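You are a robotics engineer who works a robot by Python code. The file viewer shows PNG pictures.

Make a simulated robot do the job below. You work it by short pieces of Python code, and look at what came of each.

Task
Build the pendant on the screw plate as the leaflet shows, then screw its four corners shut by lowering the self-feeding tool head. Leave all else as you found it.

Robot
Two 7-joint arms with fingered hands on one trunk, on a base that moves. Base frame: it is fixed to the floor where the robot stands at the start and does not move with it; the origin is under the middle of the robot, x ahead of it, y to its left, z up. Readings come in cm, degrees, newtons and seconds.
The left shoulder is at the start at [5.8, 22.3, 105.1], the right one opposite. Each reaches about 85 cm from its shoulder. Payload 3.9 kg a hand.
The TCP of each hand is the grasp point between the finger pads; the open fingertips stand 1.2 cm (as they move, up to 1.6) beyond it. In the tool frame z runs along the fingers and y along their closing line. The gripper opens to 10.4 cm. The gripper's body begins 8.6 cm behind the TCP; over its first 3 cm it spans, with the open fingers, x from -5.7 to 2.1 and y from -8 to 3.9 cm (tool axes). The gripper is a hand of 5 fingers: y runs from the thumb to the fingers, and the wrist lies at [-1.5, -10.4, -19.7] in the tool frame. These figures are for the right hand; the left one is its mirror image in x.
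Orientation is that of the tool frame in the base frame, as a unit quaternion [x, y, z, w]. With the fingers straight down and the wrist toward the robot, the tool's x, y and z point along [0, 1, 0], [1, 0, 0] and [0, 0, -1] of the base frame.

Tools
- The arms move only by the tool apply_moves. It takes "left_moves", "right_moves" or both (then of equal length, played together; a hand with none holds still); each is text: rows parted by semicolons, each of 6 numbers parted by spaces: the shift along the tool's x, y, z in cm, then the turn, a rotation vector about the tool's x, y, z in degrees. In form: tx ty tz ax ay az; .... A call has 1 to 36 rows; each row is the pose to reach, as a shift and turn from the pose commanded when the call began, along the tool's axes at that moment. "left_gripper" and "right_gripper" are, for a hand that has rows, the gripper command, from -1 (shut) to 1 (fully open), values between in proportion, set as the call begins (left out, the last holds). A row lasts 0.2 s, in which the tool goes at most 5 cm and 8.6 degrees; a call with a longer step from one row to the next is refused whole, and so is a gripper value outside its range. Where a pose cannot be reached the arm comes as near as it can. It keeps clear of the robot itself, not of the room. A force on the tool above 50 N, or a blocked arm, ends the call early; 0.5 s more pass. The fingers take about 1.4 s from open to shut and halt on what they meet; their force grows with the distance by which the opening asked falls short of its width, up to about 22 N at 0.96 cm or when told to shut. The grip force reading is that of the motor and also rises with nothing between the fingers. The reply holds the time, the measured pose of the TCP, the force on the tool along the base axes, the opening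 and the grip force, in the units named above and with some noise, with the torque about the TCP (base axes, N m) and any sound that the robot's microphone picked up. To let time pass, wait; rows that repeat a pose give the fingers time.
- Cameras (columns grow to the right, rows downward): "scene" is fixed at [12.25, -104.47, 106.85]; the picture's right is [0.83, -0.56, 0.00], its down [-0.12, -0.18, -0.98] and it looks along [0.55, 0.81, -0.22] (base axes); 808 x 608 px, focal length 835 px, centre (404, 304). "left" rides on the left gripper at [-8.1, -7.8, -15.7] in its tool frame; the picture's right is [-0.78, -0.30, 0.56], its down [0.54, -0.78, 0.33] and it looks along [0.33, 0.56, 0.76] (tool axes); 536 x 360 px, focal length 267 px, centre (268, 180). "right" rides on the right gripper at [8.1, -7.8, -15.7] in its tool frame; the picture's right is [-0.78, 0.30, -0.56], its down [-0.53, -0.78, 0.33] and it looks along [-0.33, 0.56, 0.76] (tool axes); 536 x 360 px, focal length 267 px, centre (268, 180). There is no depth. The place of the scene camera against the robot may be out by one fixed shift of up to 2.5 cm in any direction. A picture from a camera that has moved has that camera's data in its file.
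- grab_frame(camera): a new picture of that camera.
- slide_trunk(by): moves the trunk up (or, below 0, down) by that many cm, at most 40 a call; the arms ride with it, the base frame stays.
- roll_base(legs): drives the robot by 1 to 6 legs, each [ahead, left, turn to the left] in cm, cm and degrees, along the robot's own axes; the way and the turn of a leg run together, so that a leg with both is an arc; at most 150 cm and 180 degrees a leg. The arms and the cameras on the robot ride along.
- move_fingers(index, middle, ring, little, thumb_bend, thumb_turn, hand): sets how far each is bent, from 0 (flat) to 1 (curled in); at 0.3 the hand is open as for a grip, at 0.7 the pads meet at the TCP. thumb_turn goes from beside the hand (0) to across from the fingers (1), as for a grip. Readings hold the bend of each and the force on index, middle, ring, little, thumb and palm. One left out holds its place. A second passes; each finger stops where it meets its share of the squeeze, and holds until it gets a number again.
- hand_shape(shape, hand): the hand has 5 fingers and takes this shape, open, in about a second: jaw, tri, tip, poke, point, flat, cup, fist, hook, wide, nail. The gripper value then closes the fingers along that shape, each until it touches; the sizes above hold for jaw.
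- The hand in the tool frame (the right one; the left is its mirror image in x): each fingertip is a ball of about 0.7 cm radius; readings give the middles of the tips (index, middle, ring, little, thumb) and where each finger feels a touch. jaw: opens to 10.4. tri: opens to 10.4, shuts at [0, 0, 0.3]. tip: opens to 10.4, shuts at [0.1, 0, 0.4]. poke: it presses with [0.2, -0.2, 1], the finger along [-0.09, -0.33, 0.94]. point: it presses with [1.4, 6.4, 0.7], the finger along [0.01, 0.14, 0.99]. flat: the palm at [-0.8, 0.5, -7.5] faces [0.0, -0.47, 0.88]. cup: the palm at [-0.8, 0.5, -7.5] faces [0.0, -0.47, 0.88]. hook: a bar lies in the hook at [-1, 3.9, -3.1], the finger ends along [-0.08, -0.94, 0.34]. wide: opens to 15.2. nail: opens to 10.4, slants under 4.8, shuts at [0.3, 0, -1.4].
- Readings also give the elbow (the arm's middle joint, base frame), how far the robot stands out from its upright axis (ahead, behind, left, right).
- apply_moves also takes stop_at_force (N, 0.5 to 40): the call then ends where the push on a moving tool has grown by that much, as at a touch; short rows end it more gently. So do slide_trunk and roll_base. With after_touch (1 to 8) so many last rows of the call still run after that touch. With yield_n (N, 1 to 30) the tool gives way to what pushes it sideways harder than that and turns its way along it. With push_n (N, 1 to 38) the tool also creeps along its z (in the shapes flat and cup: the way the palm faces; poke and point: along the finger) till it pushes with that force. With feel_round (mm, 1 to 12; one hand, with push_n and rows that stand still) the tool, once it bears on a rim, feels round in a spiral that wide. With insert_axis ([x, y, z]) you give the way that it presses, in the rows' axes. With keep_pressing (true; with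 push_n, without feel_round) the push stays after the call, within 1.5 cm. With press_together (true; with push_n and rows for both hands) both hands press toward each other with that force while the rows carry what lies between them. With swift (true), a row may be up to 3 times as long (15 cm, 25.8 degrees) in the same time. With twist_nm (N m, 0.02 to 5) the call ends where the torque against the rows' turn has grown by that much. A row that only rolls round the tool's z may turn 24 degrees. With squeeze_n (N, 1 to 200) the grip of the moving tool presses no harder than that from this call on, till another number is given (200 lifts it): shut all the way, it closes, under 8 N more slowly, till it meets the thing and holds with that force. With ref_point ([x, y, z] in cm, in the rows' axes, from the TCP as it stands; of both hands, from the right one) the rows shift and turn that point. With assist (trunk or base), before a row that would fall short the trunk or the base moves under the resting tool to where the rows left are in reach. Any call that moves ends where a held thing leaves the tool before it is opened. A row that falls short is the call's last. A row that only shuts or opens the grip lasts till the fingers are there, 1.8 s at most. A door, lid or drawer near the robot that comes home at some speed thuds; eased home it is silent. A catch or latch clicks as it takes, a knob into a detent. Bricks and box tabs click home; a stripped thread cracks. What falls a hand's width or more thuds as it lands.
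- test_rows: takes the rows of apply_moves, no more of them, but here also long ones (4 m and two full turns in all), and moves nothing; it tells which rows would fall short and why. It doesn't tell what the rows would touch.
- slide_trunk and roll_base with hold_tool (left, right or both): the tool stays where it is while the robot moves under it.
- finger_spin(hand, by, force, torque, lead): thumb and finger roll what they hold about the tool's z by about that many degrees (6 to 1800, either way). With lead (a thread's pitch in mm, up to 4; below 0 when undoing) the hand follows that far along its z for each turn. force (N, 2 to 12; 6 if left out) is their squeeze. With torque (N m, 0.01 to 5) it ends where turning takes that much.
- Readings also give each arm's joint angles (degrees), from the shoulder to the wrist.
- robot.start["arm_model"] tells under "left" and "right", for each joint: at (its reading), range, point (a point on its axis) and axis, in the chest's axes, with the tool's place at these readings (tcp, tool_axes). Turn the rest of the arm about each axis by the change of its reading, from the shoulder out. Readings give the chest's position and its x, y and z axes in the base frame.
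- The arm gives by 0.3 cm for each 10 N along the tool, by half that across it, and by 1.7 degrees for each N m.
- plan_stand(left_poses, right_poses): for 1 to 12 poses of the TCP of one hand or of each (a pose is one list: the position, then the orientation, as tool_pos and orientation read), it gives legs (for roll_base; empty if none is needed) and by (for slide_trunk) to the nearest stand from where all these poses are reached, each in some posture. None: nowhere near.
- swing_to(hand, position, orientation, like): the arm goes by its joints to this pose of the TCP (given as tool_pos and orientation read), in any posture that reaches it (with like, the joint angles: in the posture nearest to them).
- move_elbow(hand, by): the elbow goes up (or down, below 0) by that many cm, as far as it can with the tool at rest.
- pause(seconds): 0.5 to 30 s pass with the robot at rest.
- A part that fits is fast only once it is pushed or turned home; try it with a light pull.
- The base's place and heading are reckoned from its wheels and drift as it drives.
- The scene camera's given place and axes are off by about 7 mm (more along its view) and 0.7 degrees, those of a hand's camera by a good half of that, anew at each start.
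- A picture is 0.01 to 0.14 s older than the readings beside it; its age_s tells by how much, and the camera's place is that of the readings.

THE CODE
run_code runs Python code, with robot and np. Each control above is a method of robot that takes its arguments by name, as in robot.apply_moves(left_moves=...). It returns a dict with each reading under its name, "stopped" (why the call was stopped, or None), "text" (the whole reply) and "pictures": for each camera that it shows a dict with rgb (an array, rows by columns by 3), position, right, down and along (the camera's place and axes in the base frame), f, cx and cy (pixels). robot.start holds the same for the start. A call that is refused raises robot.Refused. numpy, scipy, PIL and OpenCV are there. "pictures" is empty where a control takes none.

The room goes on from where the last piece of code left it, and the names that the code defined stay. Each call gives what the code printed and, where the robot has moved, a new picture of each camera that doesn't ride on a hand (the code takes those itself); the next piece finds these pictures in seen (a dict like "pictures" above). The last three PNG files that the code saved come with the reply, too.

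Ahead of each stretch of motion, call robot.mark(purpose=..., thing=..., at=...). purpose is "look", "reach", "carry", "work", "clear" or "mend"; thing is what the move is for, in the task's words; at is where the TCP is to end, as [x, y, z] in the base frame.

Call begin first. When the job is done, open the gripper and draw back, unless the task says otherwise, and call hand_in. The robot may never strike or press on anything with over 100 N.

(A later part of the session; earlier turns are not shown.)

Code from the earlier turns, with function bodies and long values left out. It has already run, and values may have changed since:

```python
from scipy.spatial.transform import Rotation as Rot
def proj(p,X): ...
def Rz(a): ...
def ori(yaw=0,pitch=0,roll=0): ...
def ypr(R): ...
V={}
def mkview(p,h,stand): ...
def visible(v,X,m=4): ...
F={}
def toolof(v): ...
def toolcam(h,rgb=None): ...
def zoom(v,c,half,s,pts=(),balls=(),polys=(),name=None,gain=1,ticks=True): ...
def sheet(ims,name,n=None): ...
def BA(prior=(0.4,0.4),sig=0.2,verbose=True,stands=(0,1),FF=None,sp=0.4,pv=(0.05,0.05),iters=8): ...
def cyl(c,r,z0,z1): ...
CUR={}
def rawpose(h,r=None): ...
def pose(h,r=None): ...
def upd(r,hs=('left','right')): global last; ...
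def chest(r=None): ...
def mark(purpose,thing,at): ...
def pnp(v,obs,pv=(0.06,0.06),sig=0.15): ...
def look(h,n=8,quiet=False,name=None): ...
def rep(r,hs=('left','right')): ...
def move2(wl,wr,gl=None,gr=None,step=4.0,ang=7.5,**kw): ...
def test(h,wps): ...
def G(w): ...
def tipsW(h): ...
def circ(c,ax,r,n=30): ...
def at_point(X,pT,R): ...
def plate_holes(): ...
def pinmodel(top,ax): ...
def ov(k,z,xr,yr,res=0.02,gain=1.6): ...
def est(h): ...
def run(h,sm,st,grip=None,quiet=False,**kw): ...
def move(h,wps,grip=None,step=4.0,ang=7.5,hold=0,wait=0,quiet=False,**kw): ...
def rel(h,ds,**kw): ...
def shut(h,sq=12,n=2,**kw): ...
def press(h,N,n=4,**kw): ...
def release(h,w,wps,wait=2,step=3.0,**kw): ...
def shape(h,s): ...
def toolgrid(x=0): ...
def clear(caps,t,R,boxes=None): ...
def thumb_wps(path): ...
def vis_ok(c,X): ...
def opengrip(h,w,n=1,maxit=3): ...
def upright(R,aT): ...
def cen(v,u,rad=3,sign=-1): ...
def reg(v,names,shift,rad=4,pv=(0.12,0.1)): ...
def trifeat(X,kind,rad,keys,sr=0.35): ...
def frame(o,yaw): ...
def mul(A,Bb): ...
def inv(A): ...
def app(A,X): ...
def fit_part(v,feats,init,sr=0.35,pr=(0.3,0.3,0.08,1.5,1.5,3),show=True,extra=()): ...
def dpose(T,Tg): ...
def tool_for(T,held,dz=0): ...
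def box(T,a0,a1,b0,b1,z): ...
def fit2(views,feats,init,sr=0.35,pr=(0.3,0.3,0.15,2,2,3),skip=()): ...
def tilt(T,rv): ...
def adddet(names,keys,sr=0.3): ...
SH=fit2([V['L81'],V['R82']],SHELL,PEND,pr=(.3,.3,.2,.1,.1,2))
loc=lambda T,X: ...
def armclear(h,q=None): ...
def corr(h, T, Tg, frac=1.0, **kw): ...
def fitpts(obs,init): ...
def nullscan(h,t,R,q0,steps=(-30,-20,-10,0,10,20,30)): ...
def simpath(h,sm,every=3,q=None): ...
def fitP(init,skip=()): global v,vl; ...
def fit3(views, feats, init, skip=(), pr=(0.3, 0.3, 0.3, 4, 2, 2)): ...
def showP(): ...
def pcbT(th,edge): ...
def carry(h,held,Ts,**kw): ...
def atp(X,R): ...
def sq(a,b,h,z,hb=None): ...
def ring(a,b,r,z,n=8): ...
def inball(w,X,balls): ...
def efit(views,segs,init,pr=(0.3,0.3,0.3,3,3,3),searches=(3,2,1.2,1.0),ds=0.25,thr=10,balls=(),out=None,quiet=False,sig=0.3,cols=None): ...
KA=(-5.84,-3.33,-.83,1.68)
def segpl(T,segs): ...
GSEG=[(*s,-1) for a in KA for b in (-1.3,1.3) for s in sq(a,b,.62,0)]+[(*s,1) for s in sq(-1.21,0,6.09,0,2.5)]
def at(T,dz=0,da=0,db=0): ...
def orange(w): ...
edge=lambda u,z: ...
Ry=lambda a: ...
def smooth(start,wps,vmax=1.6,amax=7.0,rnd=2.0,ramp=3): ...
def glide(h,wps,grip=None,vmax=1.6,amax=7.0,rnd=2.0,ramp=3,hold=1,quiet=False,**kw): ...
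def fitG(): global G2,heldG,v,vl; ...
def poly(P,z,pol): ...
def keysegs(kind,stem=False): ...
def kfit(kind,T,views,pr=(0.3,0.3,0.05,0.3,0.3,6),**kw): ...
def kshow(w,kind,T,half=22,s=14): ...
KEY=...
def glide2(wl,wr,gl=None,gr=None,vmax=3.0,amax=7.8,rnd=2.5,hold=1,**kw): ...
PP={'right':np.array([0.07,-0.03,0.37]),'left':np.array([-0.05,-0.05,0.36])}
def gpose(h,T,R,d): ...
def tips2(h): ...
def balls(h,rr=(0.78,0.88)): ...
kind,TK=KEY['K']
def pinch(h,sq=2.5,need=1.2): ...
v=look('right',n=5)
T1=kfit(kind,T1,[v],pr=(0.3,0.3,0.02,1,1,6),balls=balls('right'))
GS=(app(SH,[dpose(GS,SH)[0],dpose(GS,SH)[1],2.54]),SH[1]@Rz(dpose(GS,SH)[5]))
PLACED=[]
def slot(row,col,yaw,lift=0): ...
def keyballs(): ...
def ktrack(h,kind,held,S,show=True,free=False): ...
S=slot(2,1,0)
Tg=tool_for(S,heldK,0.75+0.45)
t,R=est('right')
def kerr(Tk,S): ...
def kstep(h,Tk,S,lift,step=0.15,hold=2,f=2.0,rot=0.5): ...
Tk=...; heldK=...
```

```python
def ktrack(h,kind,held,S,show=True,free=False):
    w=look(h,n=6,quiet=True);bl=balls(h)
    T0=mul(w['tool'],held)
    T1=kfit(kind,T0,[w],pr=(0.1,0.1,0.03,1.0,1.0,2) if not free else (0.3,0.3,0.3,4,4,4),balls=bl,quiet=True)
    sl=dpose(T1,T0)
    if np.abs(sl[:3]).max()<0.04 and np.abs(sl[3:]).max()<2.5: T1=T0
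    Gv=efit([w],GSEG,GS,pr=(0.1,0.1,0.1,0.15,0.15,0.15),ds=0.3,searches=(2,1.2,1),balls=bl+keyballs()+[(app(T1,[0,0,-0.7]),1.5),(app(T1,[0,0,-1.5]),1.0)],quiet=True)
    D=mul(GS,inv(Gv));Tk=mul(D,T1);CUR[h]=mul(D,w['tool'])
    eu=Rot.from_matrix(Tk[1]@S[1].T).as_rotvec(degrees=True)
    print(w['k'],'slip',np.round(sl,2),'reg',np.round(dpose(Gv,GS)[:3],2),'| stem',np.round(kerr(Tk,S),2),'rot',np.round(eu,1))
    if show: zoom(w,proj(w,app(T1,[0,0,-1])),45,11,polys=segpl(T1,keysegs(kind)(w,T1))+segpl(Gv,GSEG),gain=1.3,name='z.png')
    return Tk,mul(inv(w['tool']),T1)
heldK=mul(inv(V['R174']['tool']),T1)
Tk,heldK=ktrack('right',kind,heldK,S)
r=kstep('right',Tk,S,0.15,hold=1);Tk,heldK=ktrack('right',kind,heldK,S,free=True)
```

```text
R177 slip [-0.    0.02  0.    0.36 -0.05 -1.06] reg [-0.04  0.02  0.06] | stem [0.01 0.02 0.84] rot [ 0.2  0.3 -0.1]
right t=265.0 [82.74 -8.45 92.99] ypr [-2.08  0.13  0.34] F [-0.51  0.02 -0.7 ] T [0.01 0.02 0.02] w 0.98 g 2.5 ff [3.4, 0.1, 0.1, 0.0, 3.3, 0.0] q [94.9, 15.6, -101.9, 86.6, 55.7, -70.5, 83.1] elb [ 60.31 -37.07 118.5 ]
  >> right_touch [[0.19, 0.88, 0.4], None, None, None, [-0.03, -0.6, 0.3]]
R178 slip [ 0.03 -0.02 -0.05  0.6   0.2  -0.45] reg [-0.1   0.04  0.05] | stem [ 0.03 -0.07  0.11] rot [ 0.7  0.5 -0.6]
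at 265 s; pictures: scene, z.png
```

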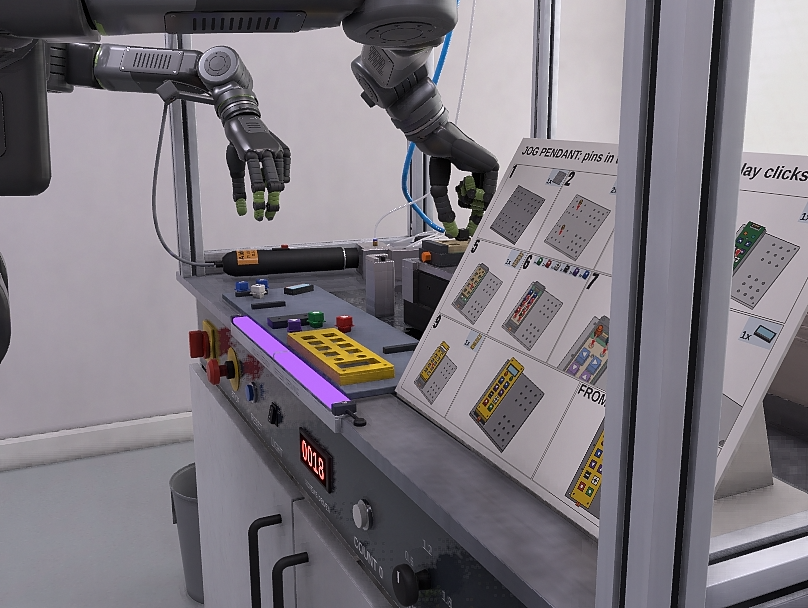

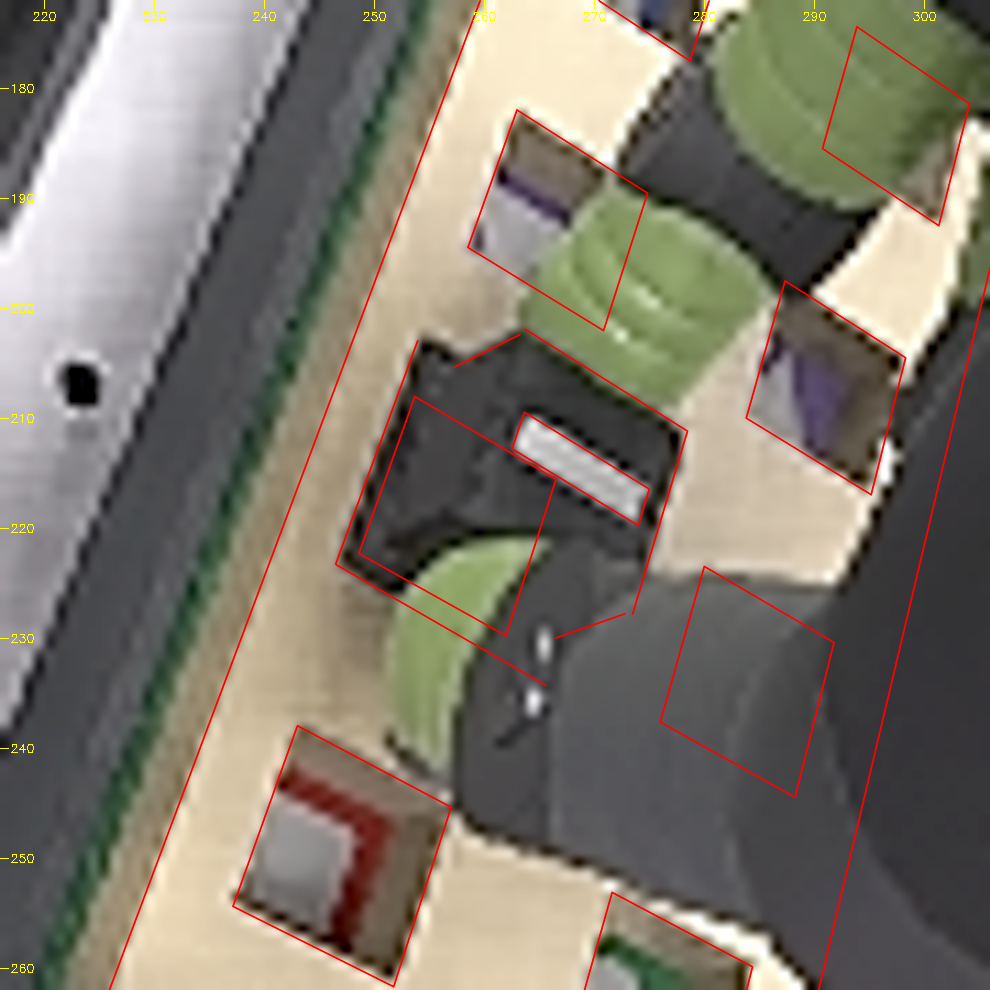

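```python
mark('clear','black key',est('right')[0]+[0,0,4])
r=opengrip('right',2.6,n=1,maxit=2)
v=look('right',n=5,quiet=True);T1=kfit(kind,S,[v],pr=(0.1,0.1,0.2,2,2,4),balls=balls('right'));print(dpose(T1,S));PLACED.append(S)
ks=['R84','R87','R151','L163','L172']
ims=[ov(k,83.13,(62,78),(-35,-22),res=0.025,gain=1.5) for k in ('R84','R151','L163')]
sheet(ims,'z.png')
```

```text
open 266.5 2.35 0.1 [0.0, 0.0, 0.1, 0.0, 0.0, 0.0] [-0.09, 2.04, 0.41] [0.01, -2.09, 0.33]
efit d [-0.05 -0.01 -0.07  0.01 -0.2   0.08] [(66, 0.07)]
[-0.05 -0.01 -0.07  0.01 -0.2   0.08]
at 267 s; pictures: scene, z.png
```

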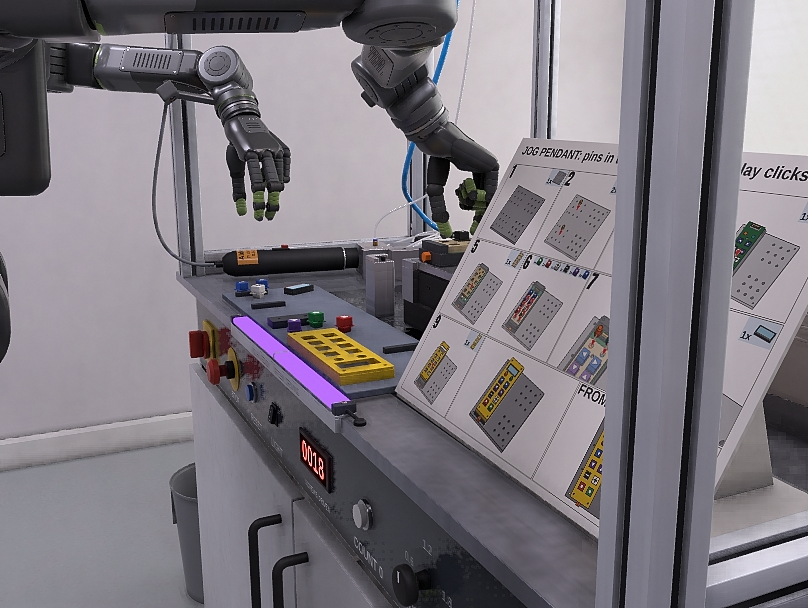

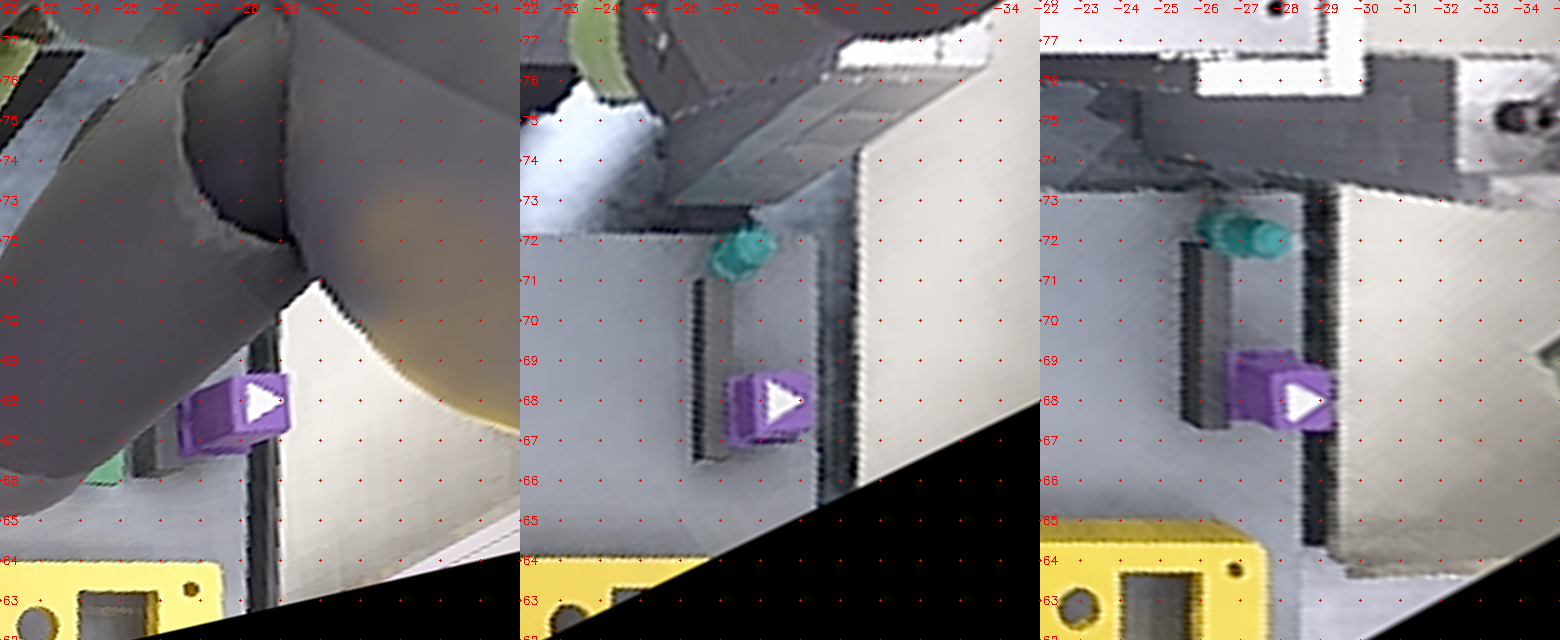

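```python
KEY['P2']=('tri',kfit('tri',frame([67.97,-28.5,83.13],-88),[V[k] for k in ('R84','R87','R151','L163','R83') if visible(V[k],np.array([68,-28.5,83.1]),8)]));print(KEY['P2'][1][0],Rot.from_matrix(KEY['P2'][1][1]).as_euler('ZYX',degrees=True))
def yawof(T): return float(np.degrees(np.arctan2(T[1][1,0],T[1][0,0])))
kind,TK=KEY['B2'];Rg=ori(yawof(TK)+90)
mark('reach','blue key',TK[0])
r=shape('left','tip')
t,R=est('right')
wr=[(t+[0,0,3.5],R),(np.array([76,-13,97.5]),ori(3)),(np.array([64,-22,95]),ori(10))]
tl,Rl=est('left')
wl=[(tl+[0,0,-0.3],Rl),(TK[0]+[0,0,3.2],Rg)]
r=glide2(wl,wr,gl=G(2.5),vmax=2.4)
vl=look('left',name='l.png');v=look('right',name='r.png');print(r['left_fingertips'],orange(vl))
T1=kfit(kind,TK,[vl],pr=(0.3,0.3,0.01,0.1,0.1,4),balls=balls('left'));print(dpose(T1,TK),[loc(T1,x) for x in tips2('left')])
```

```text
efit d [ 0.   -0.07  0.   -0.05 -0.05 -0.37] [(75, 0.15), (70, 0.14), (68, 0.21), (67, 0.32), (43, 0.25)]
[ 67.97 -28.57  83.13] [-88.37  -0.05   0.05]
[[0.01, 5.76, 0.18], [0.84, -0.3, -4.55], [2.47, -0.71, -5.53], [3.65, -0.89, -6.28], [-0.03, -5.91, 0.19]] 10.41
left t=270.5 [60.44 19.33 86.34] ypr [-78.51   0.12   0.11] F [ 0.01 -0.71  0.2 ] T [-0.05 -0.02 -0.01] w 2.75 g 0.0 ff [0.0, 0.1, 0.0, 0.0, 0.0, 0.0] q [74.6, 79.6, -91.4, 116.2, 109.7, -48.9, -55.9] elb [ 35.77  46.29 114.61]
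right t=270.5 [ 63.82 -22.05  94.93] ypr [9.93 0.24 0.08] F [ 1.1  -0.53  0.4 ] T [-0.01  0.03  0.  ] w 2.35 g 0.1 ff [0.1, 0.1, 0.0, 0.0, 0.1, 0.0] q [101.6, 52.3, -105.8, 139.0, 49.6, -73.9, 85.2] elb [ 49.7  -54.9  119.65]
L180 n 15 med 0.25 d [ 0.01 -0.01  0.05 -0.04 -0.01 -0.07] tool [60.35 19.21 86.41] [-78.44   0.19   0.17] raw-tool [ 0.08  0.13 -0.07]
R181 n 16 med 0.07 d [-0.07  0.01 -0.18 -0.03 -0.08 -0.01] tool [ 63.9  -22.17  95.  ] [9.83 0.21 0.14] raw-tool [-0.08  0.12 -0.07]
[[-0.15, 2.03, 0.44], [0.89, -0.47, -4.71], [2.47, -0.71, -5.53], [3.63, -0.83, -6.22], [0.11, -2.02, 0.33]] [(array([273.,  15.]), 3), (array([249.,  20.]), 3), (array([135.,  64.]), 72), (array([530., 207.]), 26), (array([523., 218.]), 13), (array([389., 237.]), 18), (array([384., 237.]), 4), (array([396., 257.]), 5), (array([398., 260.]), 3), (array([528., 316.]), 36)]
efit d [-0.02  0.    0.    0.    0.   -0.14] [(68, 0.15)]
[-0.02  0.    0.    0.    0.   -0.14] [array([0.31, 1.92, 2.82]), array([ 0.08, -2.13,  2.92])]
at 271 s; pictures: scene, l.png, r.png
```

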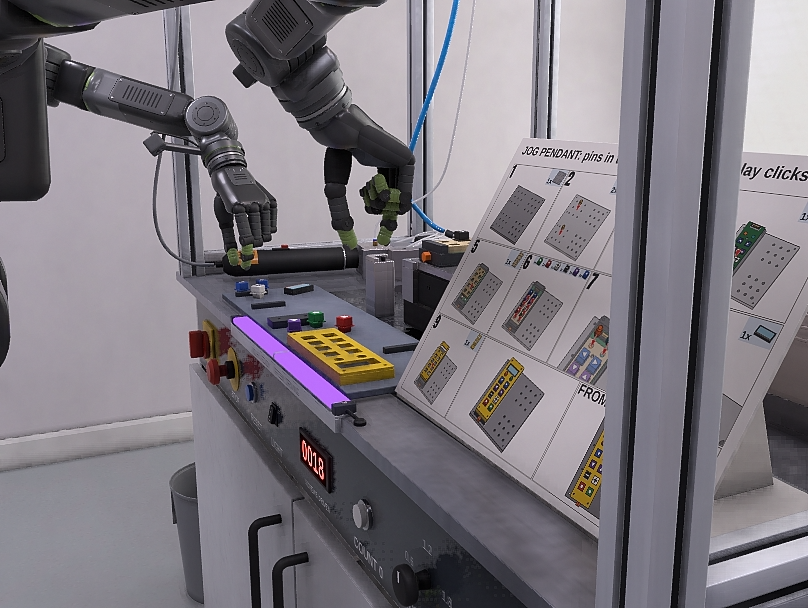

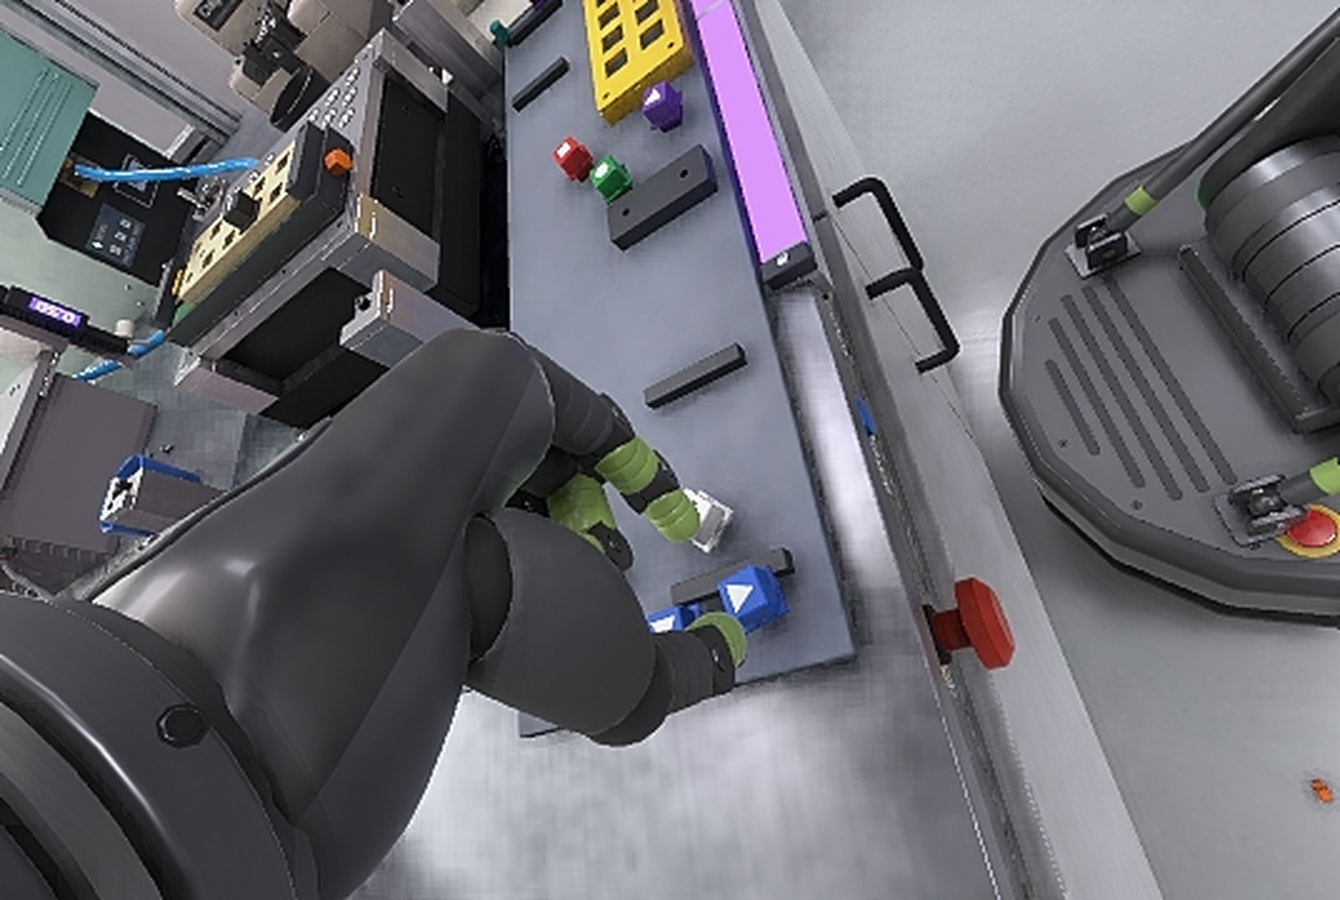

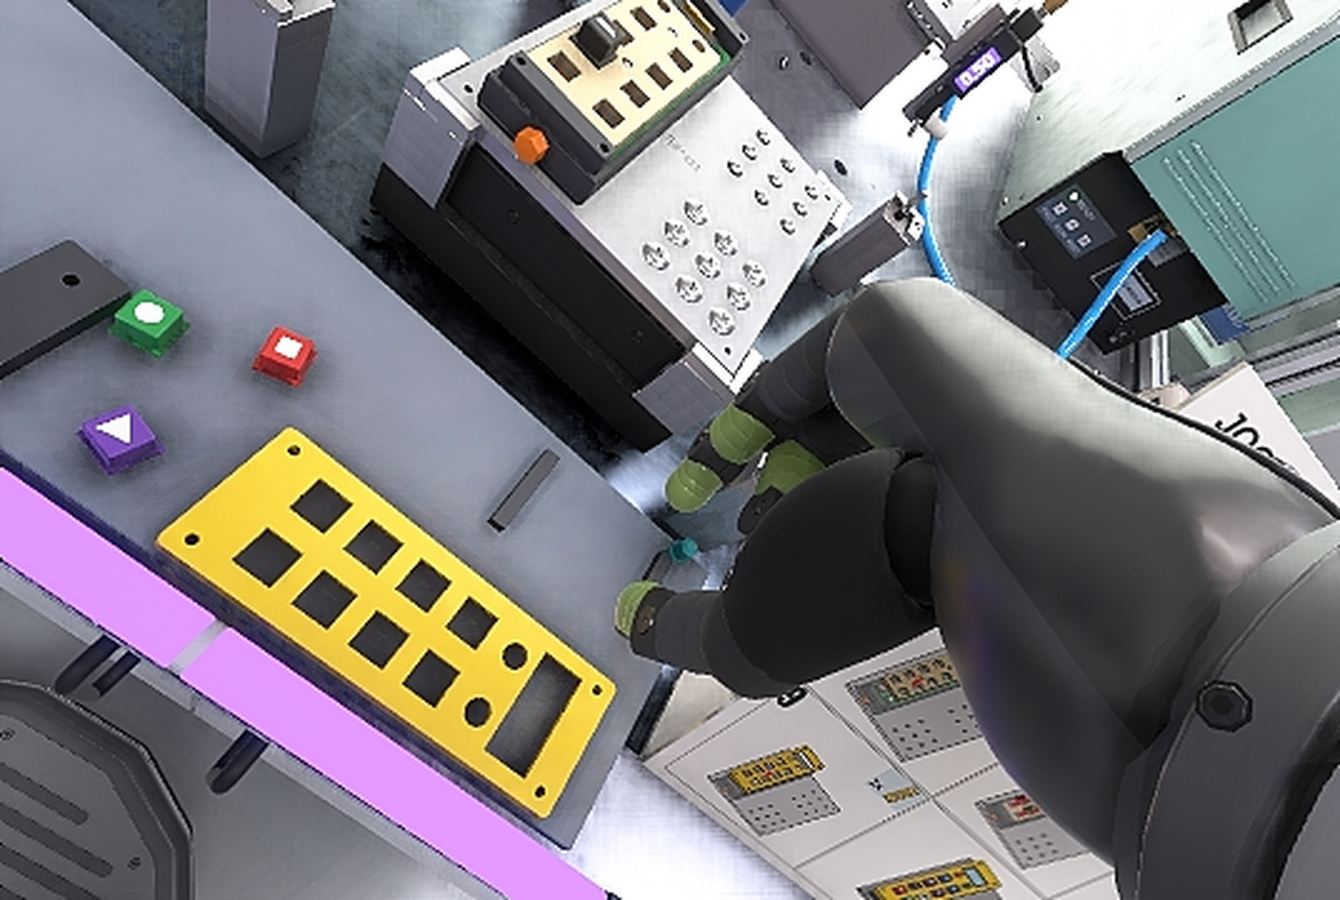

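```python
def kdown(h,kind,TK,Rg,d,grip=None,tool=None):
    goal=gpose(h,TK,Rg,d)
    r=corr(h,CUR[h],(goal[0]+[0,0,1.3],Rg),grip=grip,step=0.9,hold=1,quiet=True)
    w=look(h,n=4,quiet=True);T1=kfit(kind,TK,[w],pr=(0.3,0.3,0.01,0.1,0.1,4),balls=balls(h),quiet=True)
    r=corr(h,CUR[h],gpose(h,T1,Rg,d),step=0.5,hold=1,stop_at_force=2.0)
    w=look(h,n=5,quiet=True);T1=kfit(kind,T1,[w],pr=(0.3,0.3,0.01,0.1,0.1,4),balls=balls(h),quiet=True)
    e=Rg.T@(app(CUR[h],PP[h])-T1[0]);print('key moved',np.round(dpose(T1,TK),2),'pinch offset (tool)',np.round(e,2),r[h+'_fingertips'][0],r[h+'_fingertips'][4])
    zoom(w,proj(w,app(T1,[0,0,-.6])),35,14,polys=segpl(T1,keysegs(kind)(w,T1)),gain=1.4,name='z.png')
    return T1,e
def kgrab(h,kind,T1):
    r=pinch(h,2.5)
    w=look(h,n=5,quiet=True);T2=kfit(kind,T1,[w],pr=(0.3,0.3,0.02,1.5,1.5,5),balls=balls(h),quiet=True);print('grab moved',np.round(dpose(T2,T1),2))
    hk=mul(inv(w['tool']),T2);print('held',hk[0])
    zoom(w,proj(w,app(T2,[0,0,-.6])),35,14,polys=segpl(T2,keysegs(kind)(w,T2)),gain=1.4,name='z.png')
    return hk
F['kB2']['gone']=True
T1,e=kdown('left',kind,T1,Rg,0.3,grip=G(2.0))
if abs(e[0])<0.2 and abs(e[1])<0.16: heldK=kgrab('left',kind,T1)
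```

```text
left t=273.1 [60.72 18.99 83.05] ypr [-78.51   0.35   0.11] F [-0.58 -0.19  0.2 ] T [ 0.01 -0.01 -0.05] w 1.95 g 0.0 ff [0.0, 0.0, 0.0, 0.0, 0.0, 0.0] q [71.0, 76.7, -93.8, 112.8, 108.8, -44.3, -58.8] elb [ 37.17  45.62 113.77]
key moved [-0.03  0.04  0.   -0.01  0.    0.22] pinch offset (tool) [0.1  0.15 0.4 ] [-0.06, 1.73, 0.38] [0.01, -1.8, 0.25]
left t=274.3 [60.72 19.   83.06] ypr [-78.51   0.35   0.11] F [ 0.11 -0.08  0.6 ] T [-0.06  0.01  0.01] w 1.13 g 2.3 ff [2.8, 0.0, 0.0, 0.0, 3.1, 0.0] q [71.0, 76.7, -93.8, 112.8, 108.8, -44.3, -58.8] elb [ 37.17  45.62 113.77]
  >> left_mean force [0.16, 0.52, -0.03]
  >> left_touch [[0.02, 0.63, 0.46], None, None, None, [-0.07, -0.79, 0.31]]
[[-0.08, 1.18, 0.39], [0.75, -0.37, -5.1], [2.5, -0.64, -5.9], [3.63, -0.89, -6.49], [0.03, -1.41, 0.27]]
grab moved [ 0.06 -0.19  0.   -0.03  0.72 -8.4 ]
held [-0.08  0.02 -0.03]
at 274 s; pictures: scene, z.png
```

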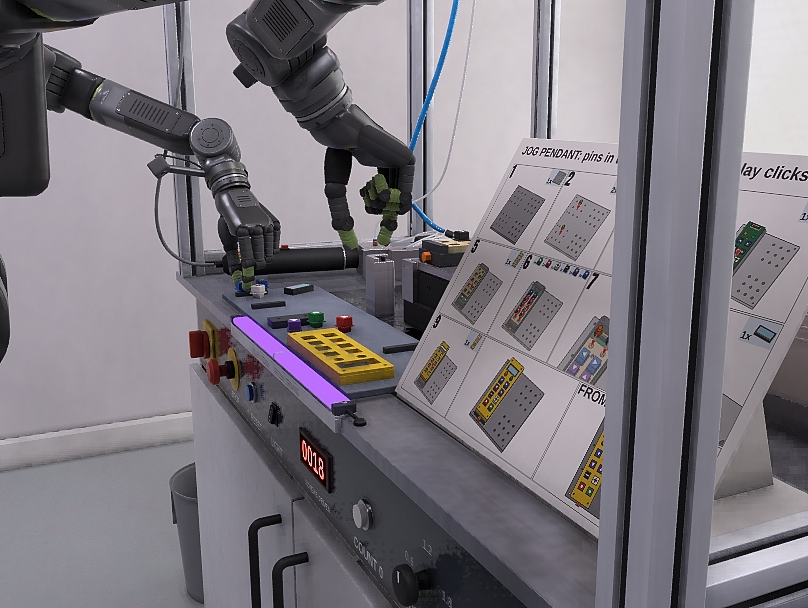

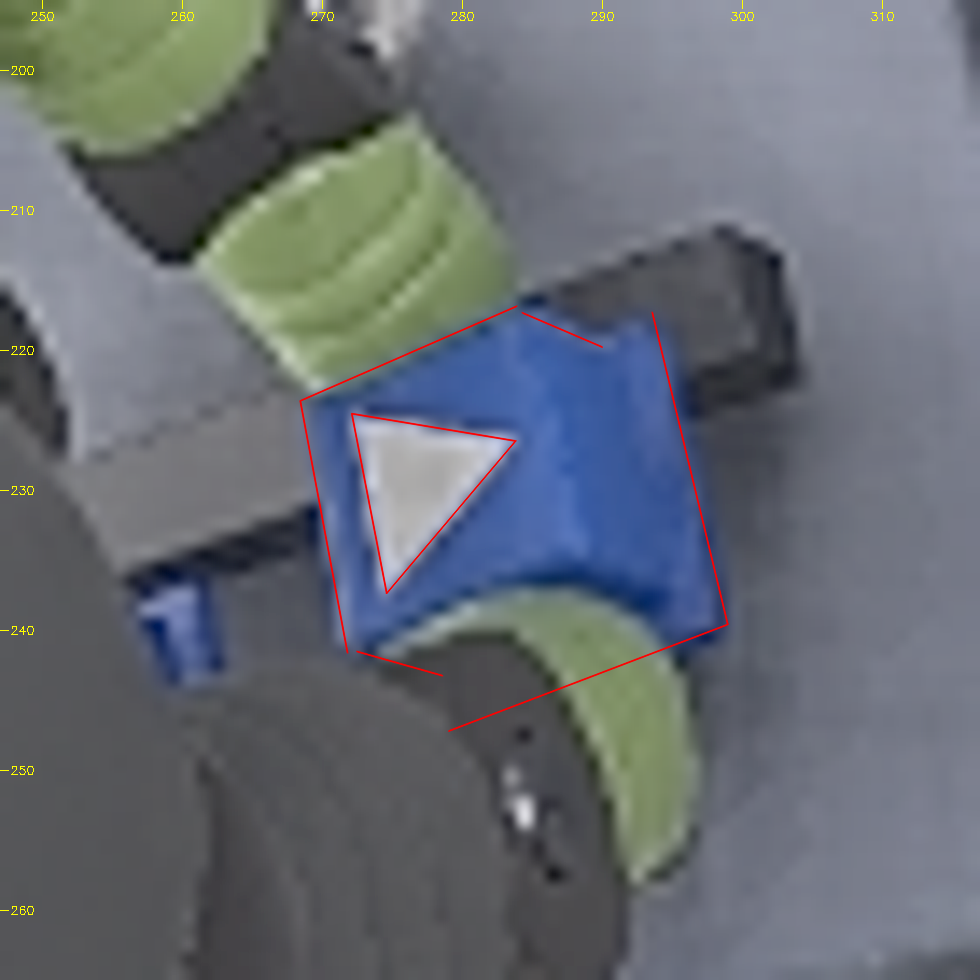

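```python
S=slot(4,-1,-90);Tg=tool_for(S,heldK,0.75+0.45);print(Tg[0],ypr(Tg[1]))
mark('carry','blue key',tool_for(S,heldK)[0])
t,R=est('left')
r=glide('left',[(t+[0,0,3.5],R),(np.array([67,12,94]),ori(-55)),(Tg[0]+[-2.0,2.0,2.6],Tg[1]),(Tg[0]+[0,0,1.2],Tg[1]),Tg],vmax=2.6,rnd=2.5,hold=2)
Tk,h2=ktrack('left',kind,heldK,S,free=True)
```

```text
[ 87.99 -10.95  93.98] [8.43 0.48 0.79]
left t=279.7 [ 87.94 -11.23  93.9 ] ypr [8.22 0.96 0.98] F [-0.35 -0.36 -0.1 ] T [0.01 0.02 0.02] w 1.08 g 2.3 ff [3.0, 0.0, 0.1, 0.0, 2.9, 0.0] q [88.6, 3.5, -90.7, 65.5, 50.2, -76.7, 75.2] elb [ 61.22  14.23 114.84]
  >> left_mean force [-0.18, 0.21, -0.22]
  >> left_touch [[0.05, 0.72, 0.39], None, None, None, [-0.14, -0.71, 0.43]]
L185 slip [ 0.03  0.01 -0.04 -0.95 -0.1   1.43] reg [-0.03  0.02 -0.01] | stem [-0.01 -0.29  1.03] rot [ 0.1 -0.5 -0.1]
at 280 s; pictures: scene, z.png
```

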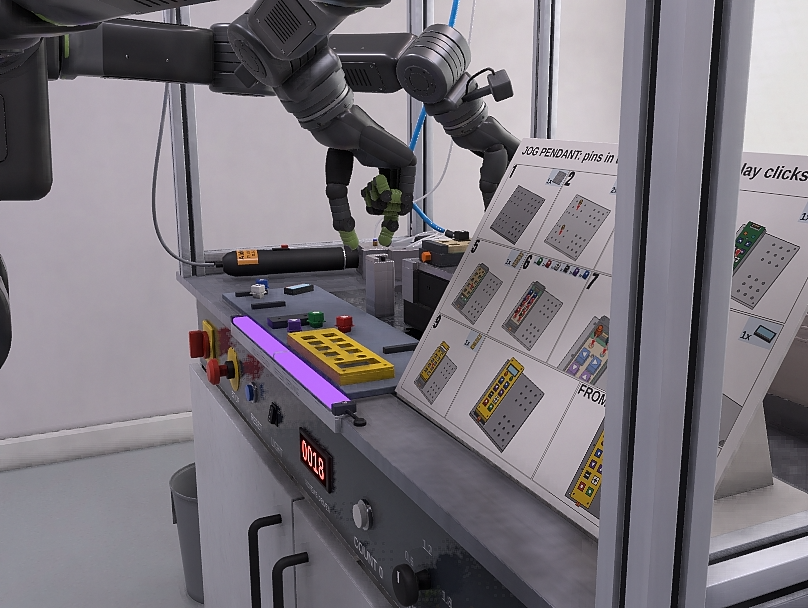

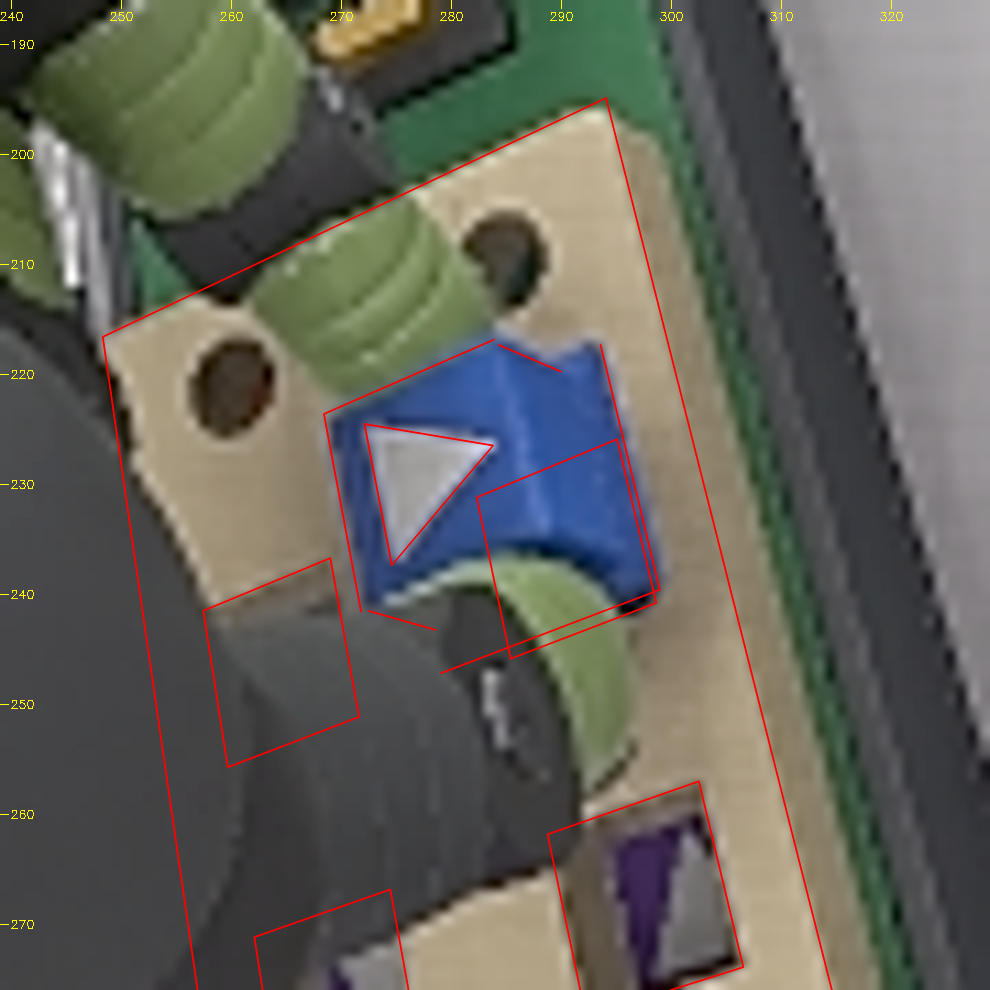

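```python
def kinsert(h,kind,held,S,Tk,final=0.15,tol=0.065):
    for i in range(3):
        e=kerr(Tk,S);eu=Rot.from_matrix(S[1]@Tk[1].T).as_rotvec(degrees=True)
        if np.abs(e[:2]).max()<tol and abs(eu[2])<2.5: break
        kstep(h,Tk,S,0.93,step=0.2);Tk,held=ktrack(h,kind,held,S)
    else: print('not lined up');return Tk,held,False
    r=kstep(h,Tk,S,final,hold=1);Tk,h2=ktrack(h,kind,held,S,free=True)
    ok=kerr(Tk,S)[2]<final+0.15 and np.abs(kerr(Tk,S)[:2]).max()<0.15
    print('in' if ok else 'NOT IN');return Tk,h2,ok
def krelease(h,kind,S,w=2.6):
    r=opengrip(h,w,n=1,maxit=2)
    v_=look(h,n=5,quiet=True);T1=kfit(kind,S,[v_],pr=(0.1,0.1,0.2,3,3,4),balls=balls(h));print('seat error',np.round(dpose(T1,S),2));PLACED.append(S)
    zoom(v_,proj(v_,app(S,[0,0,-1])),45,11,polys=segpl(S,keysegs(kind)(v_,S)),gain=1.3,name='z.png')
Tk,heldK,ok=kinsert('left',kind,heldK,S,Tk)
if ok: mark('clear','blue key',est('left')[0]+[0,0,4]);krelease('left',kind,S)
```

```text
left t=281.7 [ 87.97 -10.89  93.66] ypr [8.38 0.48 1.3 ] F [ 0.11 -0.08 -0.3 ] T [ 0.02 -0.02  0.02] w 1.08 g 2.7 ff [3.0, 0.1, 0.0, 0.0, 3.1, 0.0] q [88.5, 3.6, -90.6, 65.1, 50.6, -76.8, 74.4] elb [ 61.22  14.23 114.84]
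  >> left_mean force [-0.14, -0.22, 0.15]
  >> left_touch [[-0.01, 0.7, 0.41], None, None, None, [-0.1, -0.82, 0.48]]
L186 slip [ 0.01 -0.02  0.   -0.45 -0.04  1.17] reg [-0.05  0.03  0.05] | stem [0.01 0.   0.94] rot [ 0.3  0.1 -0.2]
STOPPED: stopped in row 6 (left hand): the force on the tool changed by as much as was asked; the commanded pose now lies on the row's line, as far along as the tool got
left t=283.4 [ 87.85 -10.8   93.19] ypr [8.22 0.23 1.38] F [ 0.05 -0.9   0.1 ] T [ 0.02 -0.04  0.  ] w 1.07 g 2.4 ff [2.1, 0.1, 0.0, 0.1, 1.6, 0.0] q [88.1, 3.7, -90.7, 65.3, 50.2, -76.6, 74.7] elb [ 61.03  14.42 114.41]
  >> left_touch [[-0.15, 0.75, 0.44], None, None, None, [-0.04, -0.64, 0.26]]
  >> stopped in row 6 (left hand) the force on the tool changed by as much as was asked; the commanded pose now lies on the row's line, as far along as the tool got
L187 slip [ 0.06 -0.02 -0.01  1.69 -0.59  2.44] reg [-0.04  0.   -0.  ] | stem [0.03 0.05 0.45] rot [ 2.1 -0.5  2.3]
NOT IN
at 283 s; pictures: scene, z.png
```

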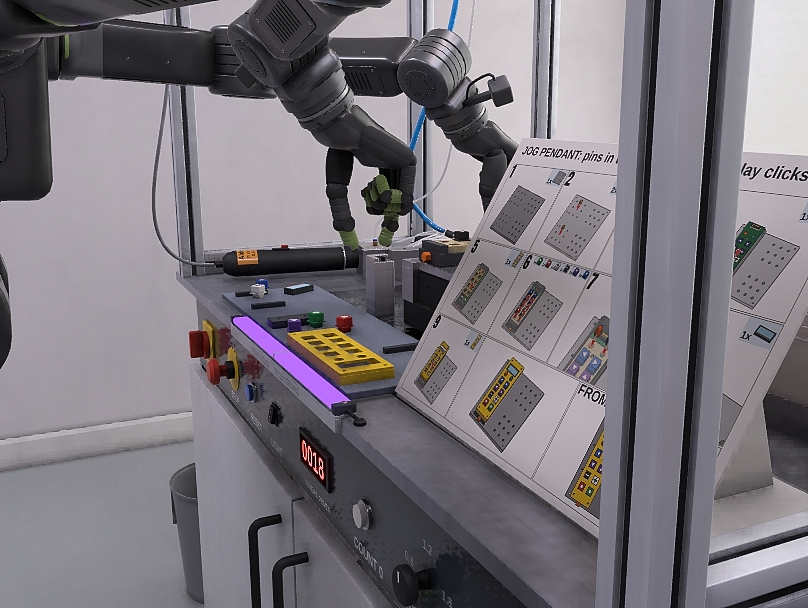

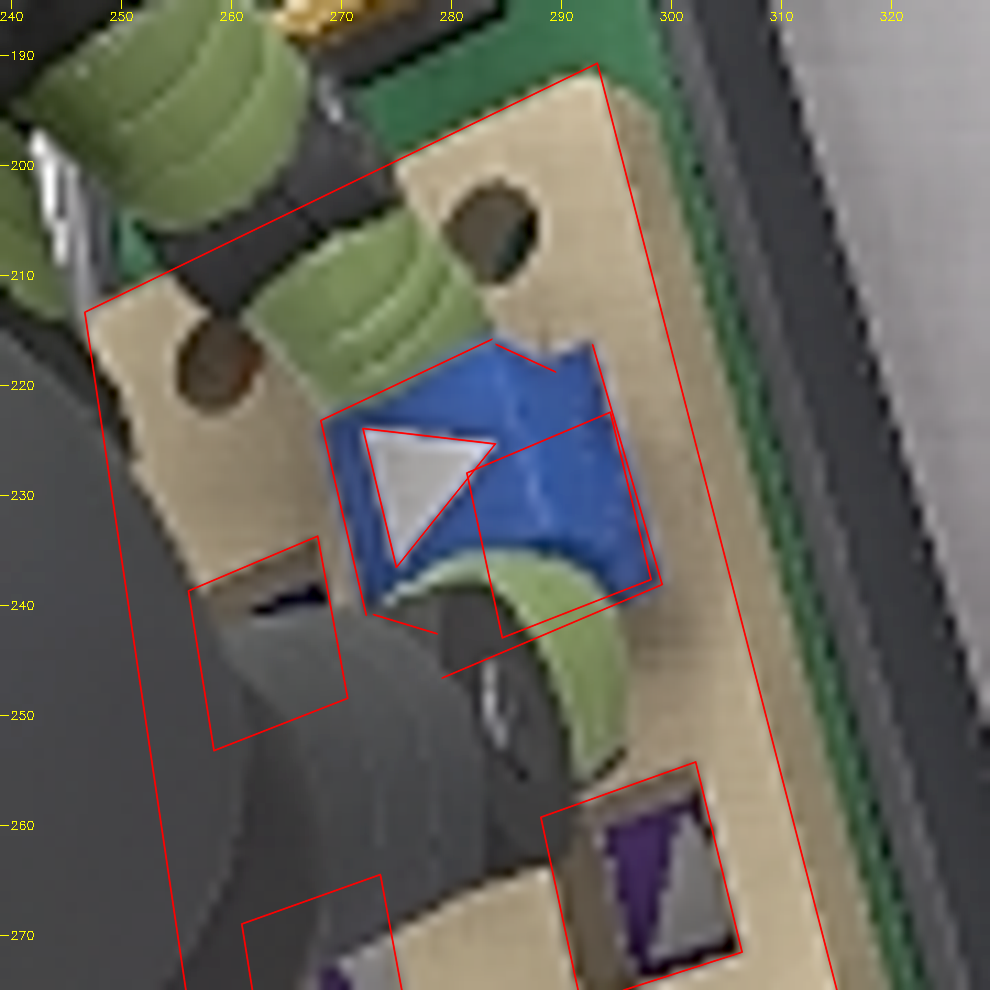

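```python
r=kstep('left',Tk,S,0.24,hold=1,f=3.5)
mark('clear','blue key',est('left')[0]+[0,0,4]);krelease('left',kind,S)
```

```text
left t=284.4 [ 87.92 -10.92  93.05] ypr [5.79 0.85 1.24] F [ 0.46 -0.94 -0.3 ] T [-0.03 -0.02 -0.02] w 1.07 g 2.4 ff [2.1, 0.0, 0.0, 0.1, 2.0, 0.0] q [87.8, 4.6, -90.7, 66.4, 49.9, -75.1, 73.1] elb [ 60.82  15.06 114.73]
  >> left_touch [[-0.07, 0.79, 0.43], None, None, None, [-0.18, -0.67, 0.26]]
open 285.8 2.59 0.1 [0.0, 0.1, 0.1, 0.0, 0.1, 0.0] [-0.01, 2.0, 0.36] [0.02, -2.01, 0.29]
efit d [-0.14 -0.01  0.05 -0.54 -0.32  0.07] [(70, 0.13)]
seat error [-0.14 -0.01  0.05 -0.54 -0.32  0.07]
at 286 s; pictures: scene, z.png
```

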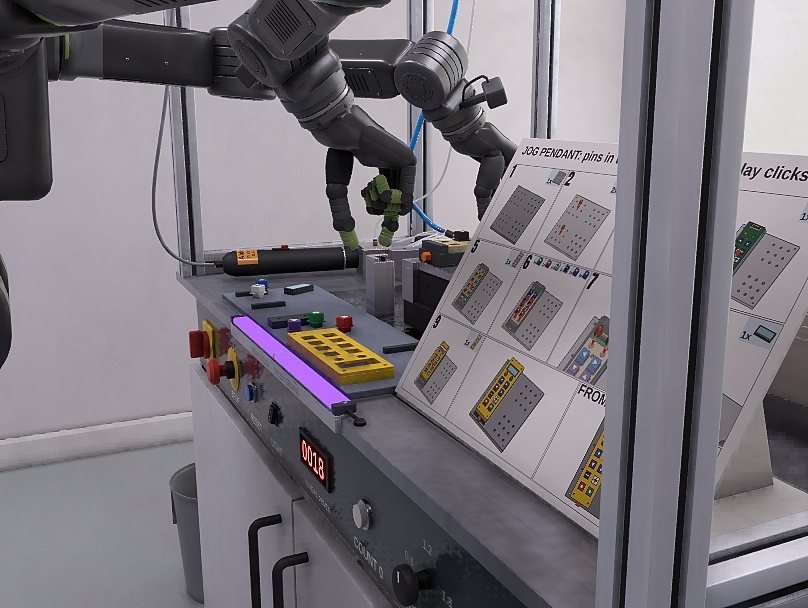

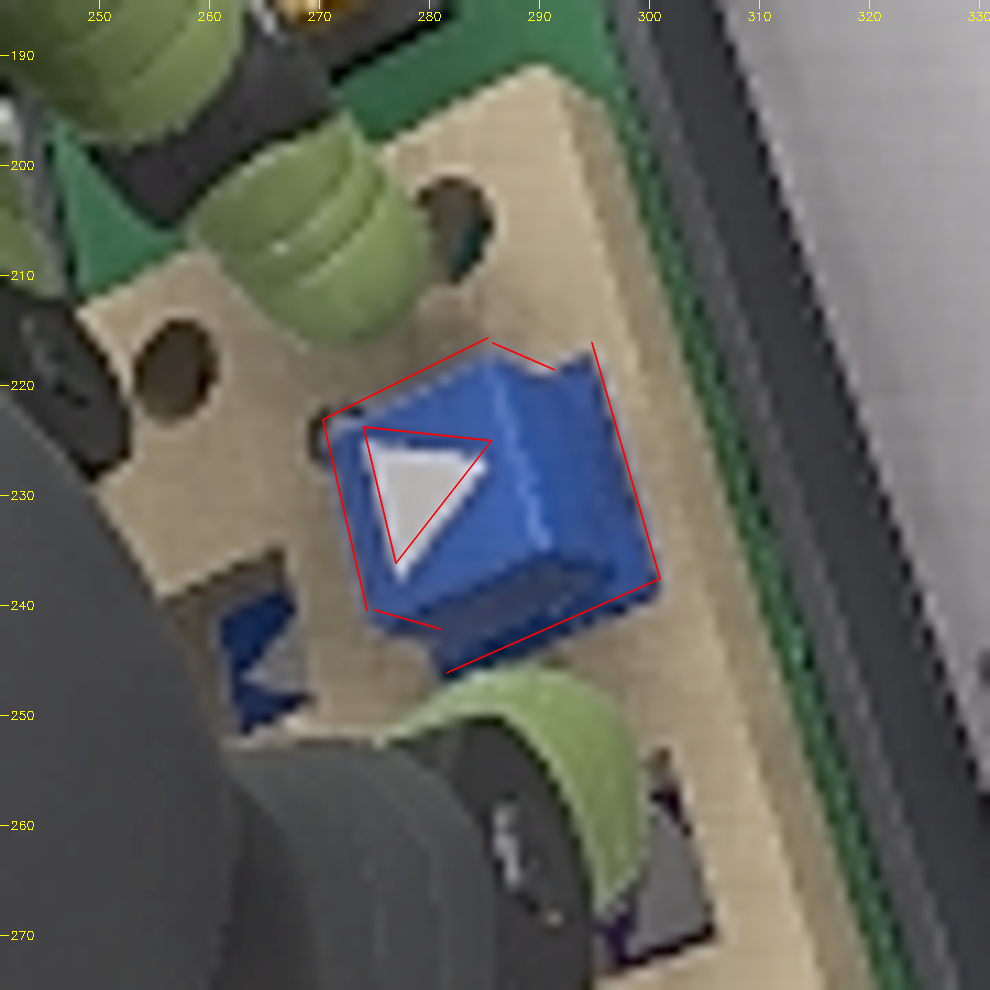

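```python
kind,TK=KEY['B1'];Rg=ori(yawof(TK)-90);F['kB1']['gone']=True
mark('reach','blue key',TK[0])
t,R=est('left')
r=glide('left',[(t+[0,0,3.2],R),(np.array([80,-1,96.5]),ori(4)),(TK[0]+[2,-2.5,8.5],Rg),(TK[0]+[0,0,2.2],Rg)],vmax=3.0,rnd=2.5,hold=1)
def kdown(h,kind,TK,Rg,d,grip=None):
    w=look(h,n=4,quiet=True);T1=kfit(kind,TK,[w],pr=(0.3,0.3,0.01,0.1,0.1,4),balls=balls(h),quiet=True)
    g=gpose(h,T1,Rg,d);st=est(h);off=st[0]-CUR[h][0];Rc=Rg@CUR[h][1].T@st[1]
    r=move(h,[(g[0]+off+[0,0,1.2],Rc),(g[0]+off,Rc)],grip=grip,step=0.6,hold=2,stop_at_force=2.5)
    w=look(h,n=5,quiet=True);T1=kfit(kind,T1,[w],pr=(0.3,0.3,0.01,0.1,0.1,4),balls=balls(h),quiet=True)
    e=Rg.T@(app(CUR[h],PP[h])-T1[0]);print('key moved',np.round(dpose(T1,TK),2),'pinch offset (tool)',np.round(e,2),r[h+'_fingertips'][0],r[h+'_fingertips'][4])
    zoom(w,proj(w,app(T1,[0,0,-.6])),35,14,polys=segpl(T1,keysegs(kind)(w,T1)),gain=1.4,name='z.png')
    return T1,e
def kcentre(h,T1,Rg,d,e):
    if abs(e[0])>0.17 or abs(e[1])>0.13 or abs(e[2]-d)>0.1:
        st=est(h);move(h,[(st[0]-Rg@(e-[0,0,d]),st[1])],hold=1,quiet=True)
T1,e=kdown('left',kind,TK,Rg,0.3)
kcentre('left',T1,Rg,0.3,e)
heldK=kgrab('left',kind,T1)
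```

```text
left t=290.5 [63.86 19.45 85.33] ypr [1.17 0.16 0.01] F [ 1.09  0.18 -0.4 ] T [-0.    0.01 -0.01] w 2.64 g 0.0 ff [0.1, 0.0, 0.1, 0.0, 0.0, 0.1] q [72.2, 75.1, -96.6, 133.4, 30.4, -61.7, 76.9] elb [ 37.5   45.21 113.62]
left t=292.4 [63.83 19.53 83.22] ypr [ 1.74 -0.41  0.05] F [ 0.66 -0.3   0.7 ] T [ 0.   -0.01  0.02] w 2.64 g 0.1 ff [0.0, 0.0, 0.1, 0.0, 0.0, 0.0] q [69.5, 73.5, -97.4, 131.4, 27.2, -61.0, 79.0] elb [ 38.37  44.92 112.6 ]
  >> left_mean force [-0.13, 0.19, 0.18]
key moved [-0.04  0.04 -0.    0.02 -0.   -1.52] pinch offset (tool) [-0.05 -0.03  0.31] [-0.01, 2.0, 0.36] [0.02, -2.01, 0.29]
left t=293.9 [63.82 19.54 83.26] ypr [ 1.74 -0.41  0.05] F [0.09 0.72 1.2 ] T [-0.01 -0.03  0.  ] w 0.76 g 2.3 ff [3.2, 0.1, 0.0, 0.0, 3.3, 0.0] q [69.5, 73.5, -97.4, 131.5, 27.2, -61.0, 79.0] elb [ 38.41  45.24 112.68]
  >> left_mean force [0.03, 0.23, 0.26]
  >> left_touch [[-0.1, 0.72, 0.44], None, None, None, [0.01, -0.79, 0.42]]
[[-0.1, 1.15, 0.53], [0.83, -0.48, -5.1], [2.54, -0.69, -5.93], [3.68, -0.77, -6.51], [0.03, -1.41, 0.31]]
grab moved [-0.06 -0.    0.    1.38  0.71  0.06]
held [ 0.04 -0.07  0.09]
at 294 s; pictures: scene, z.png
```

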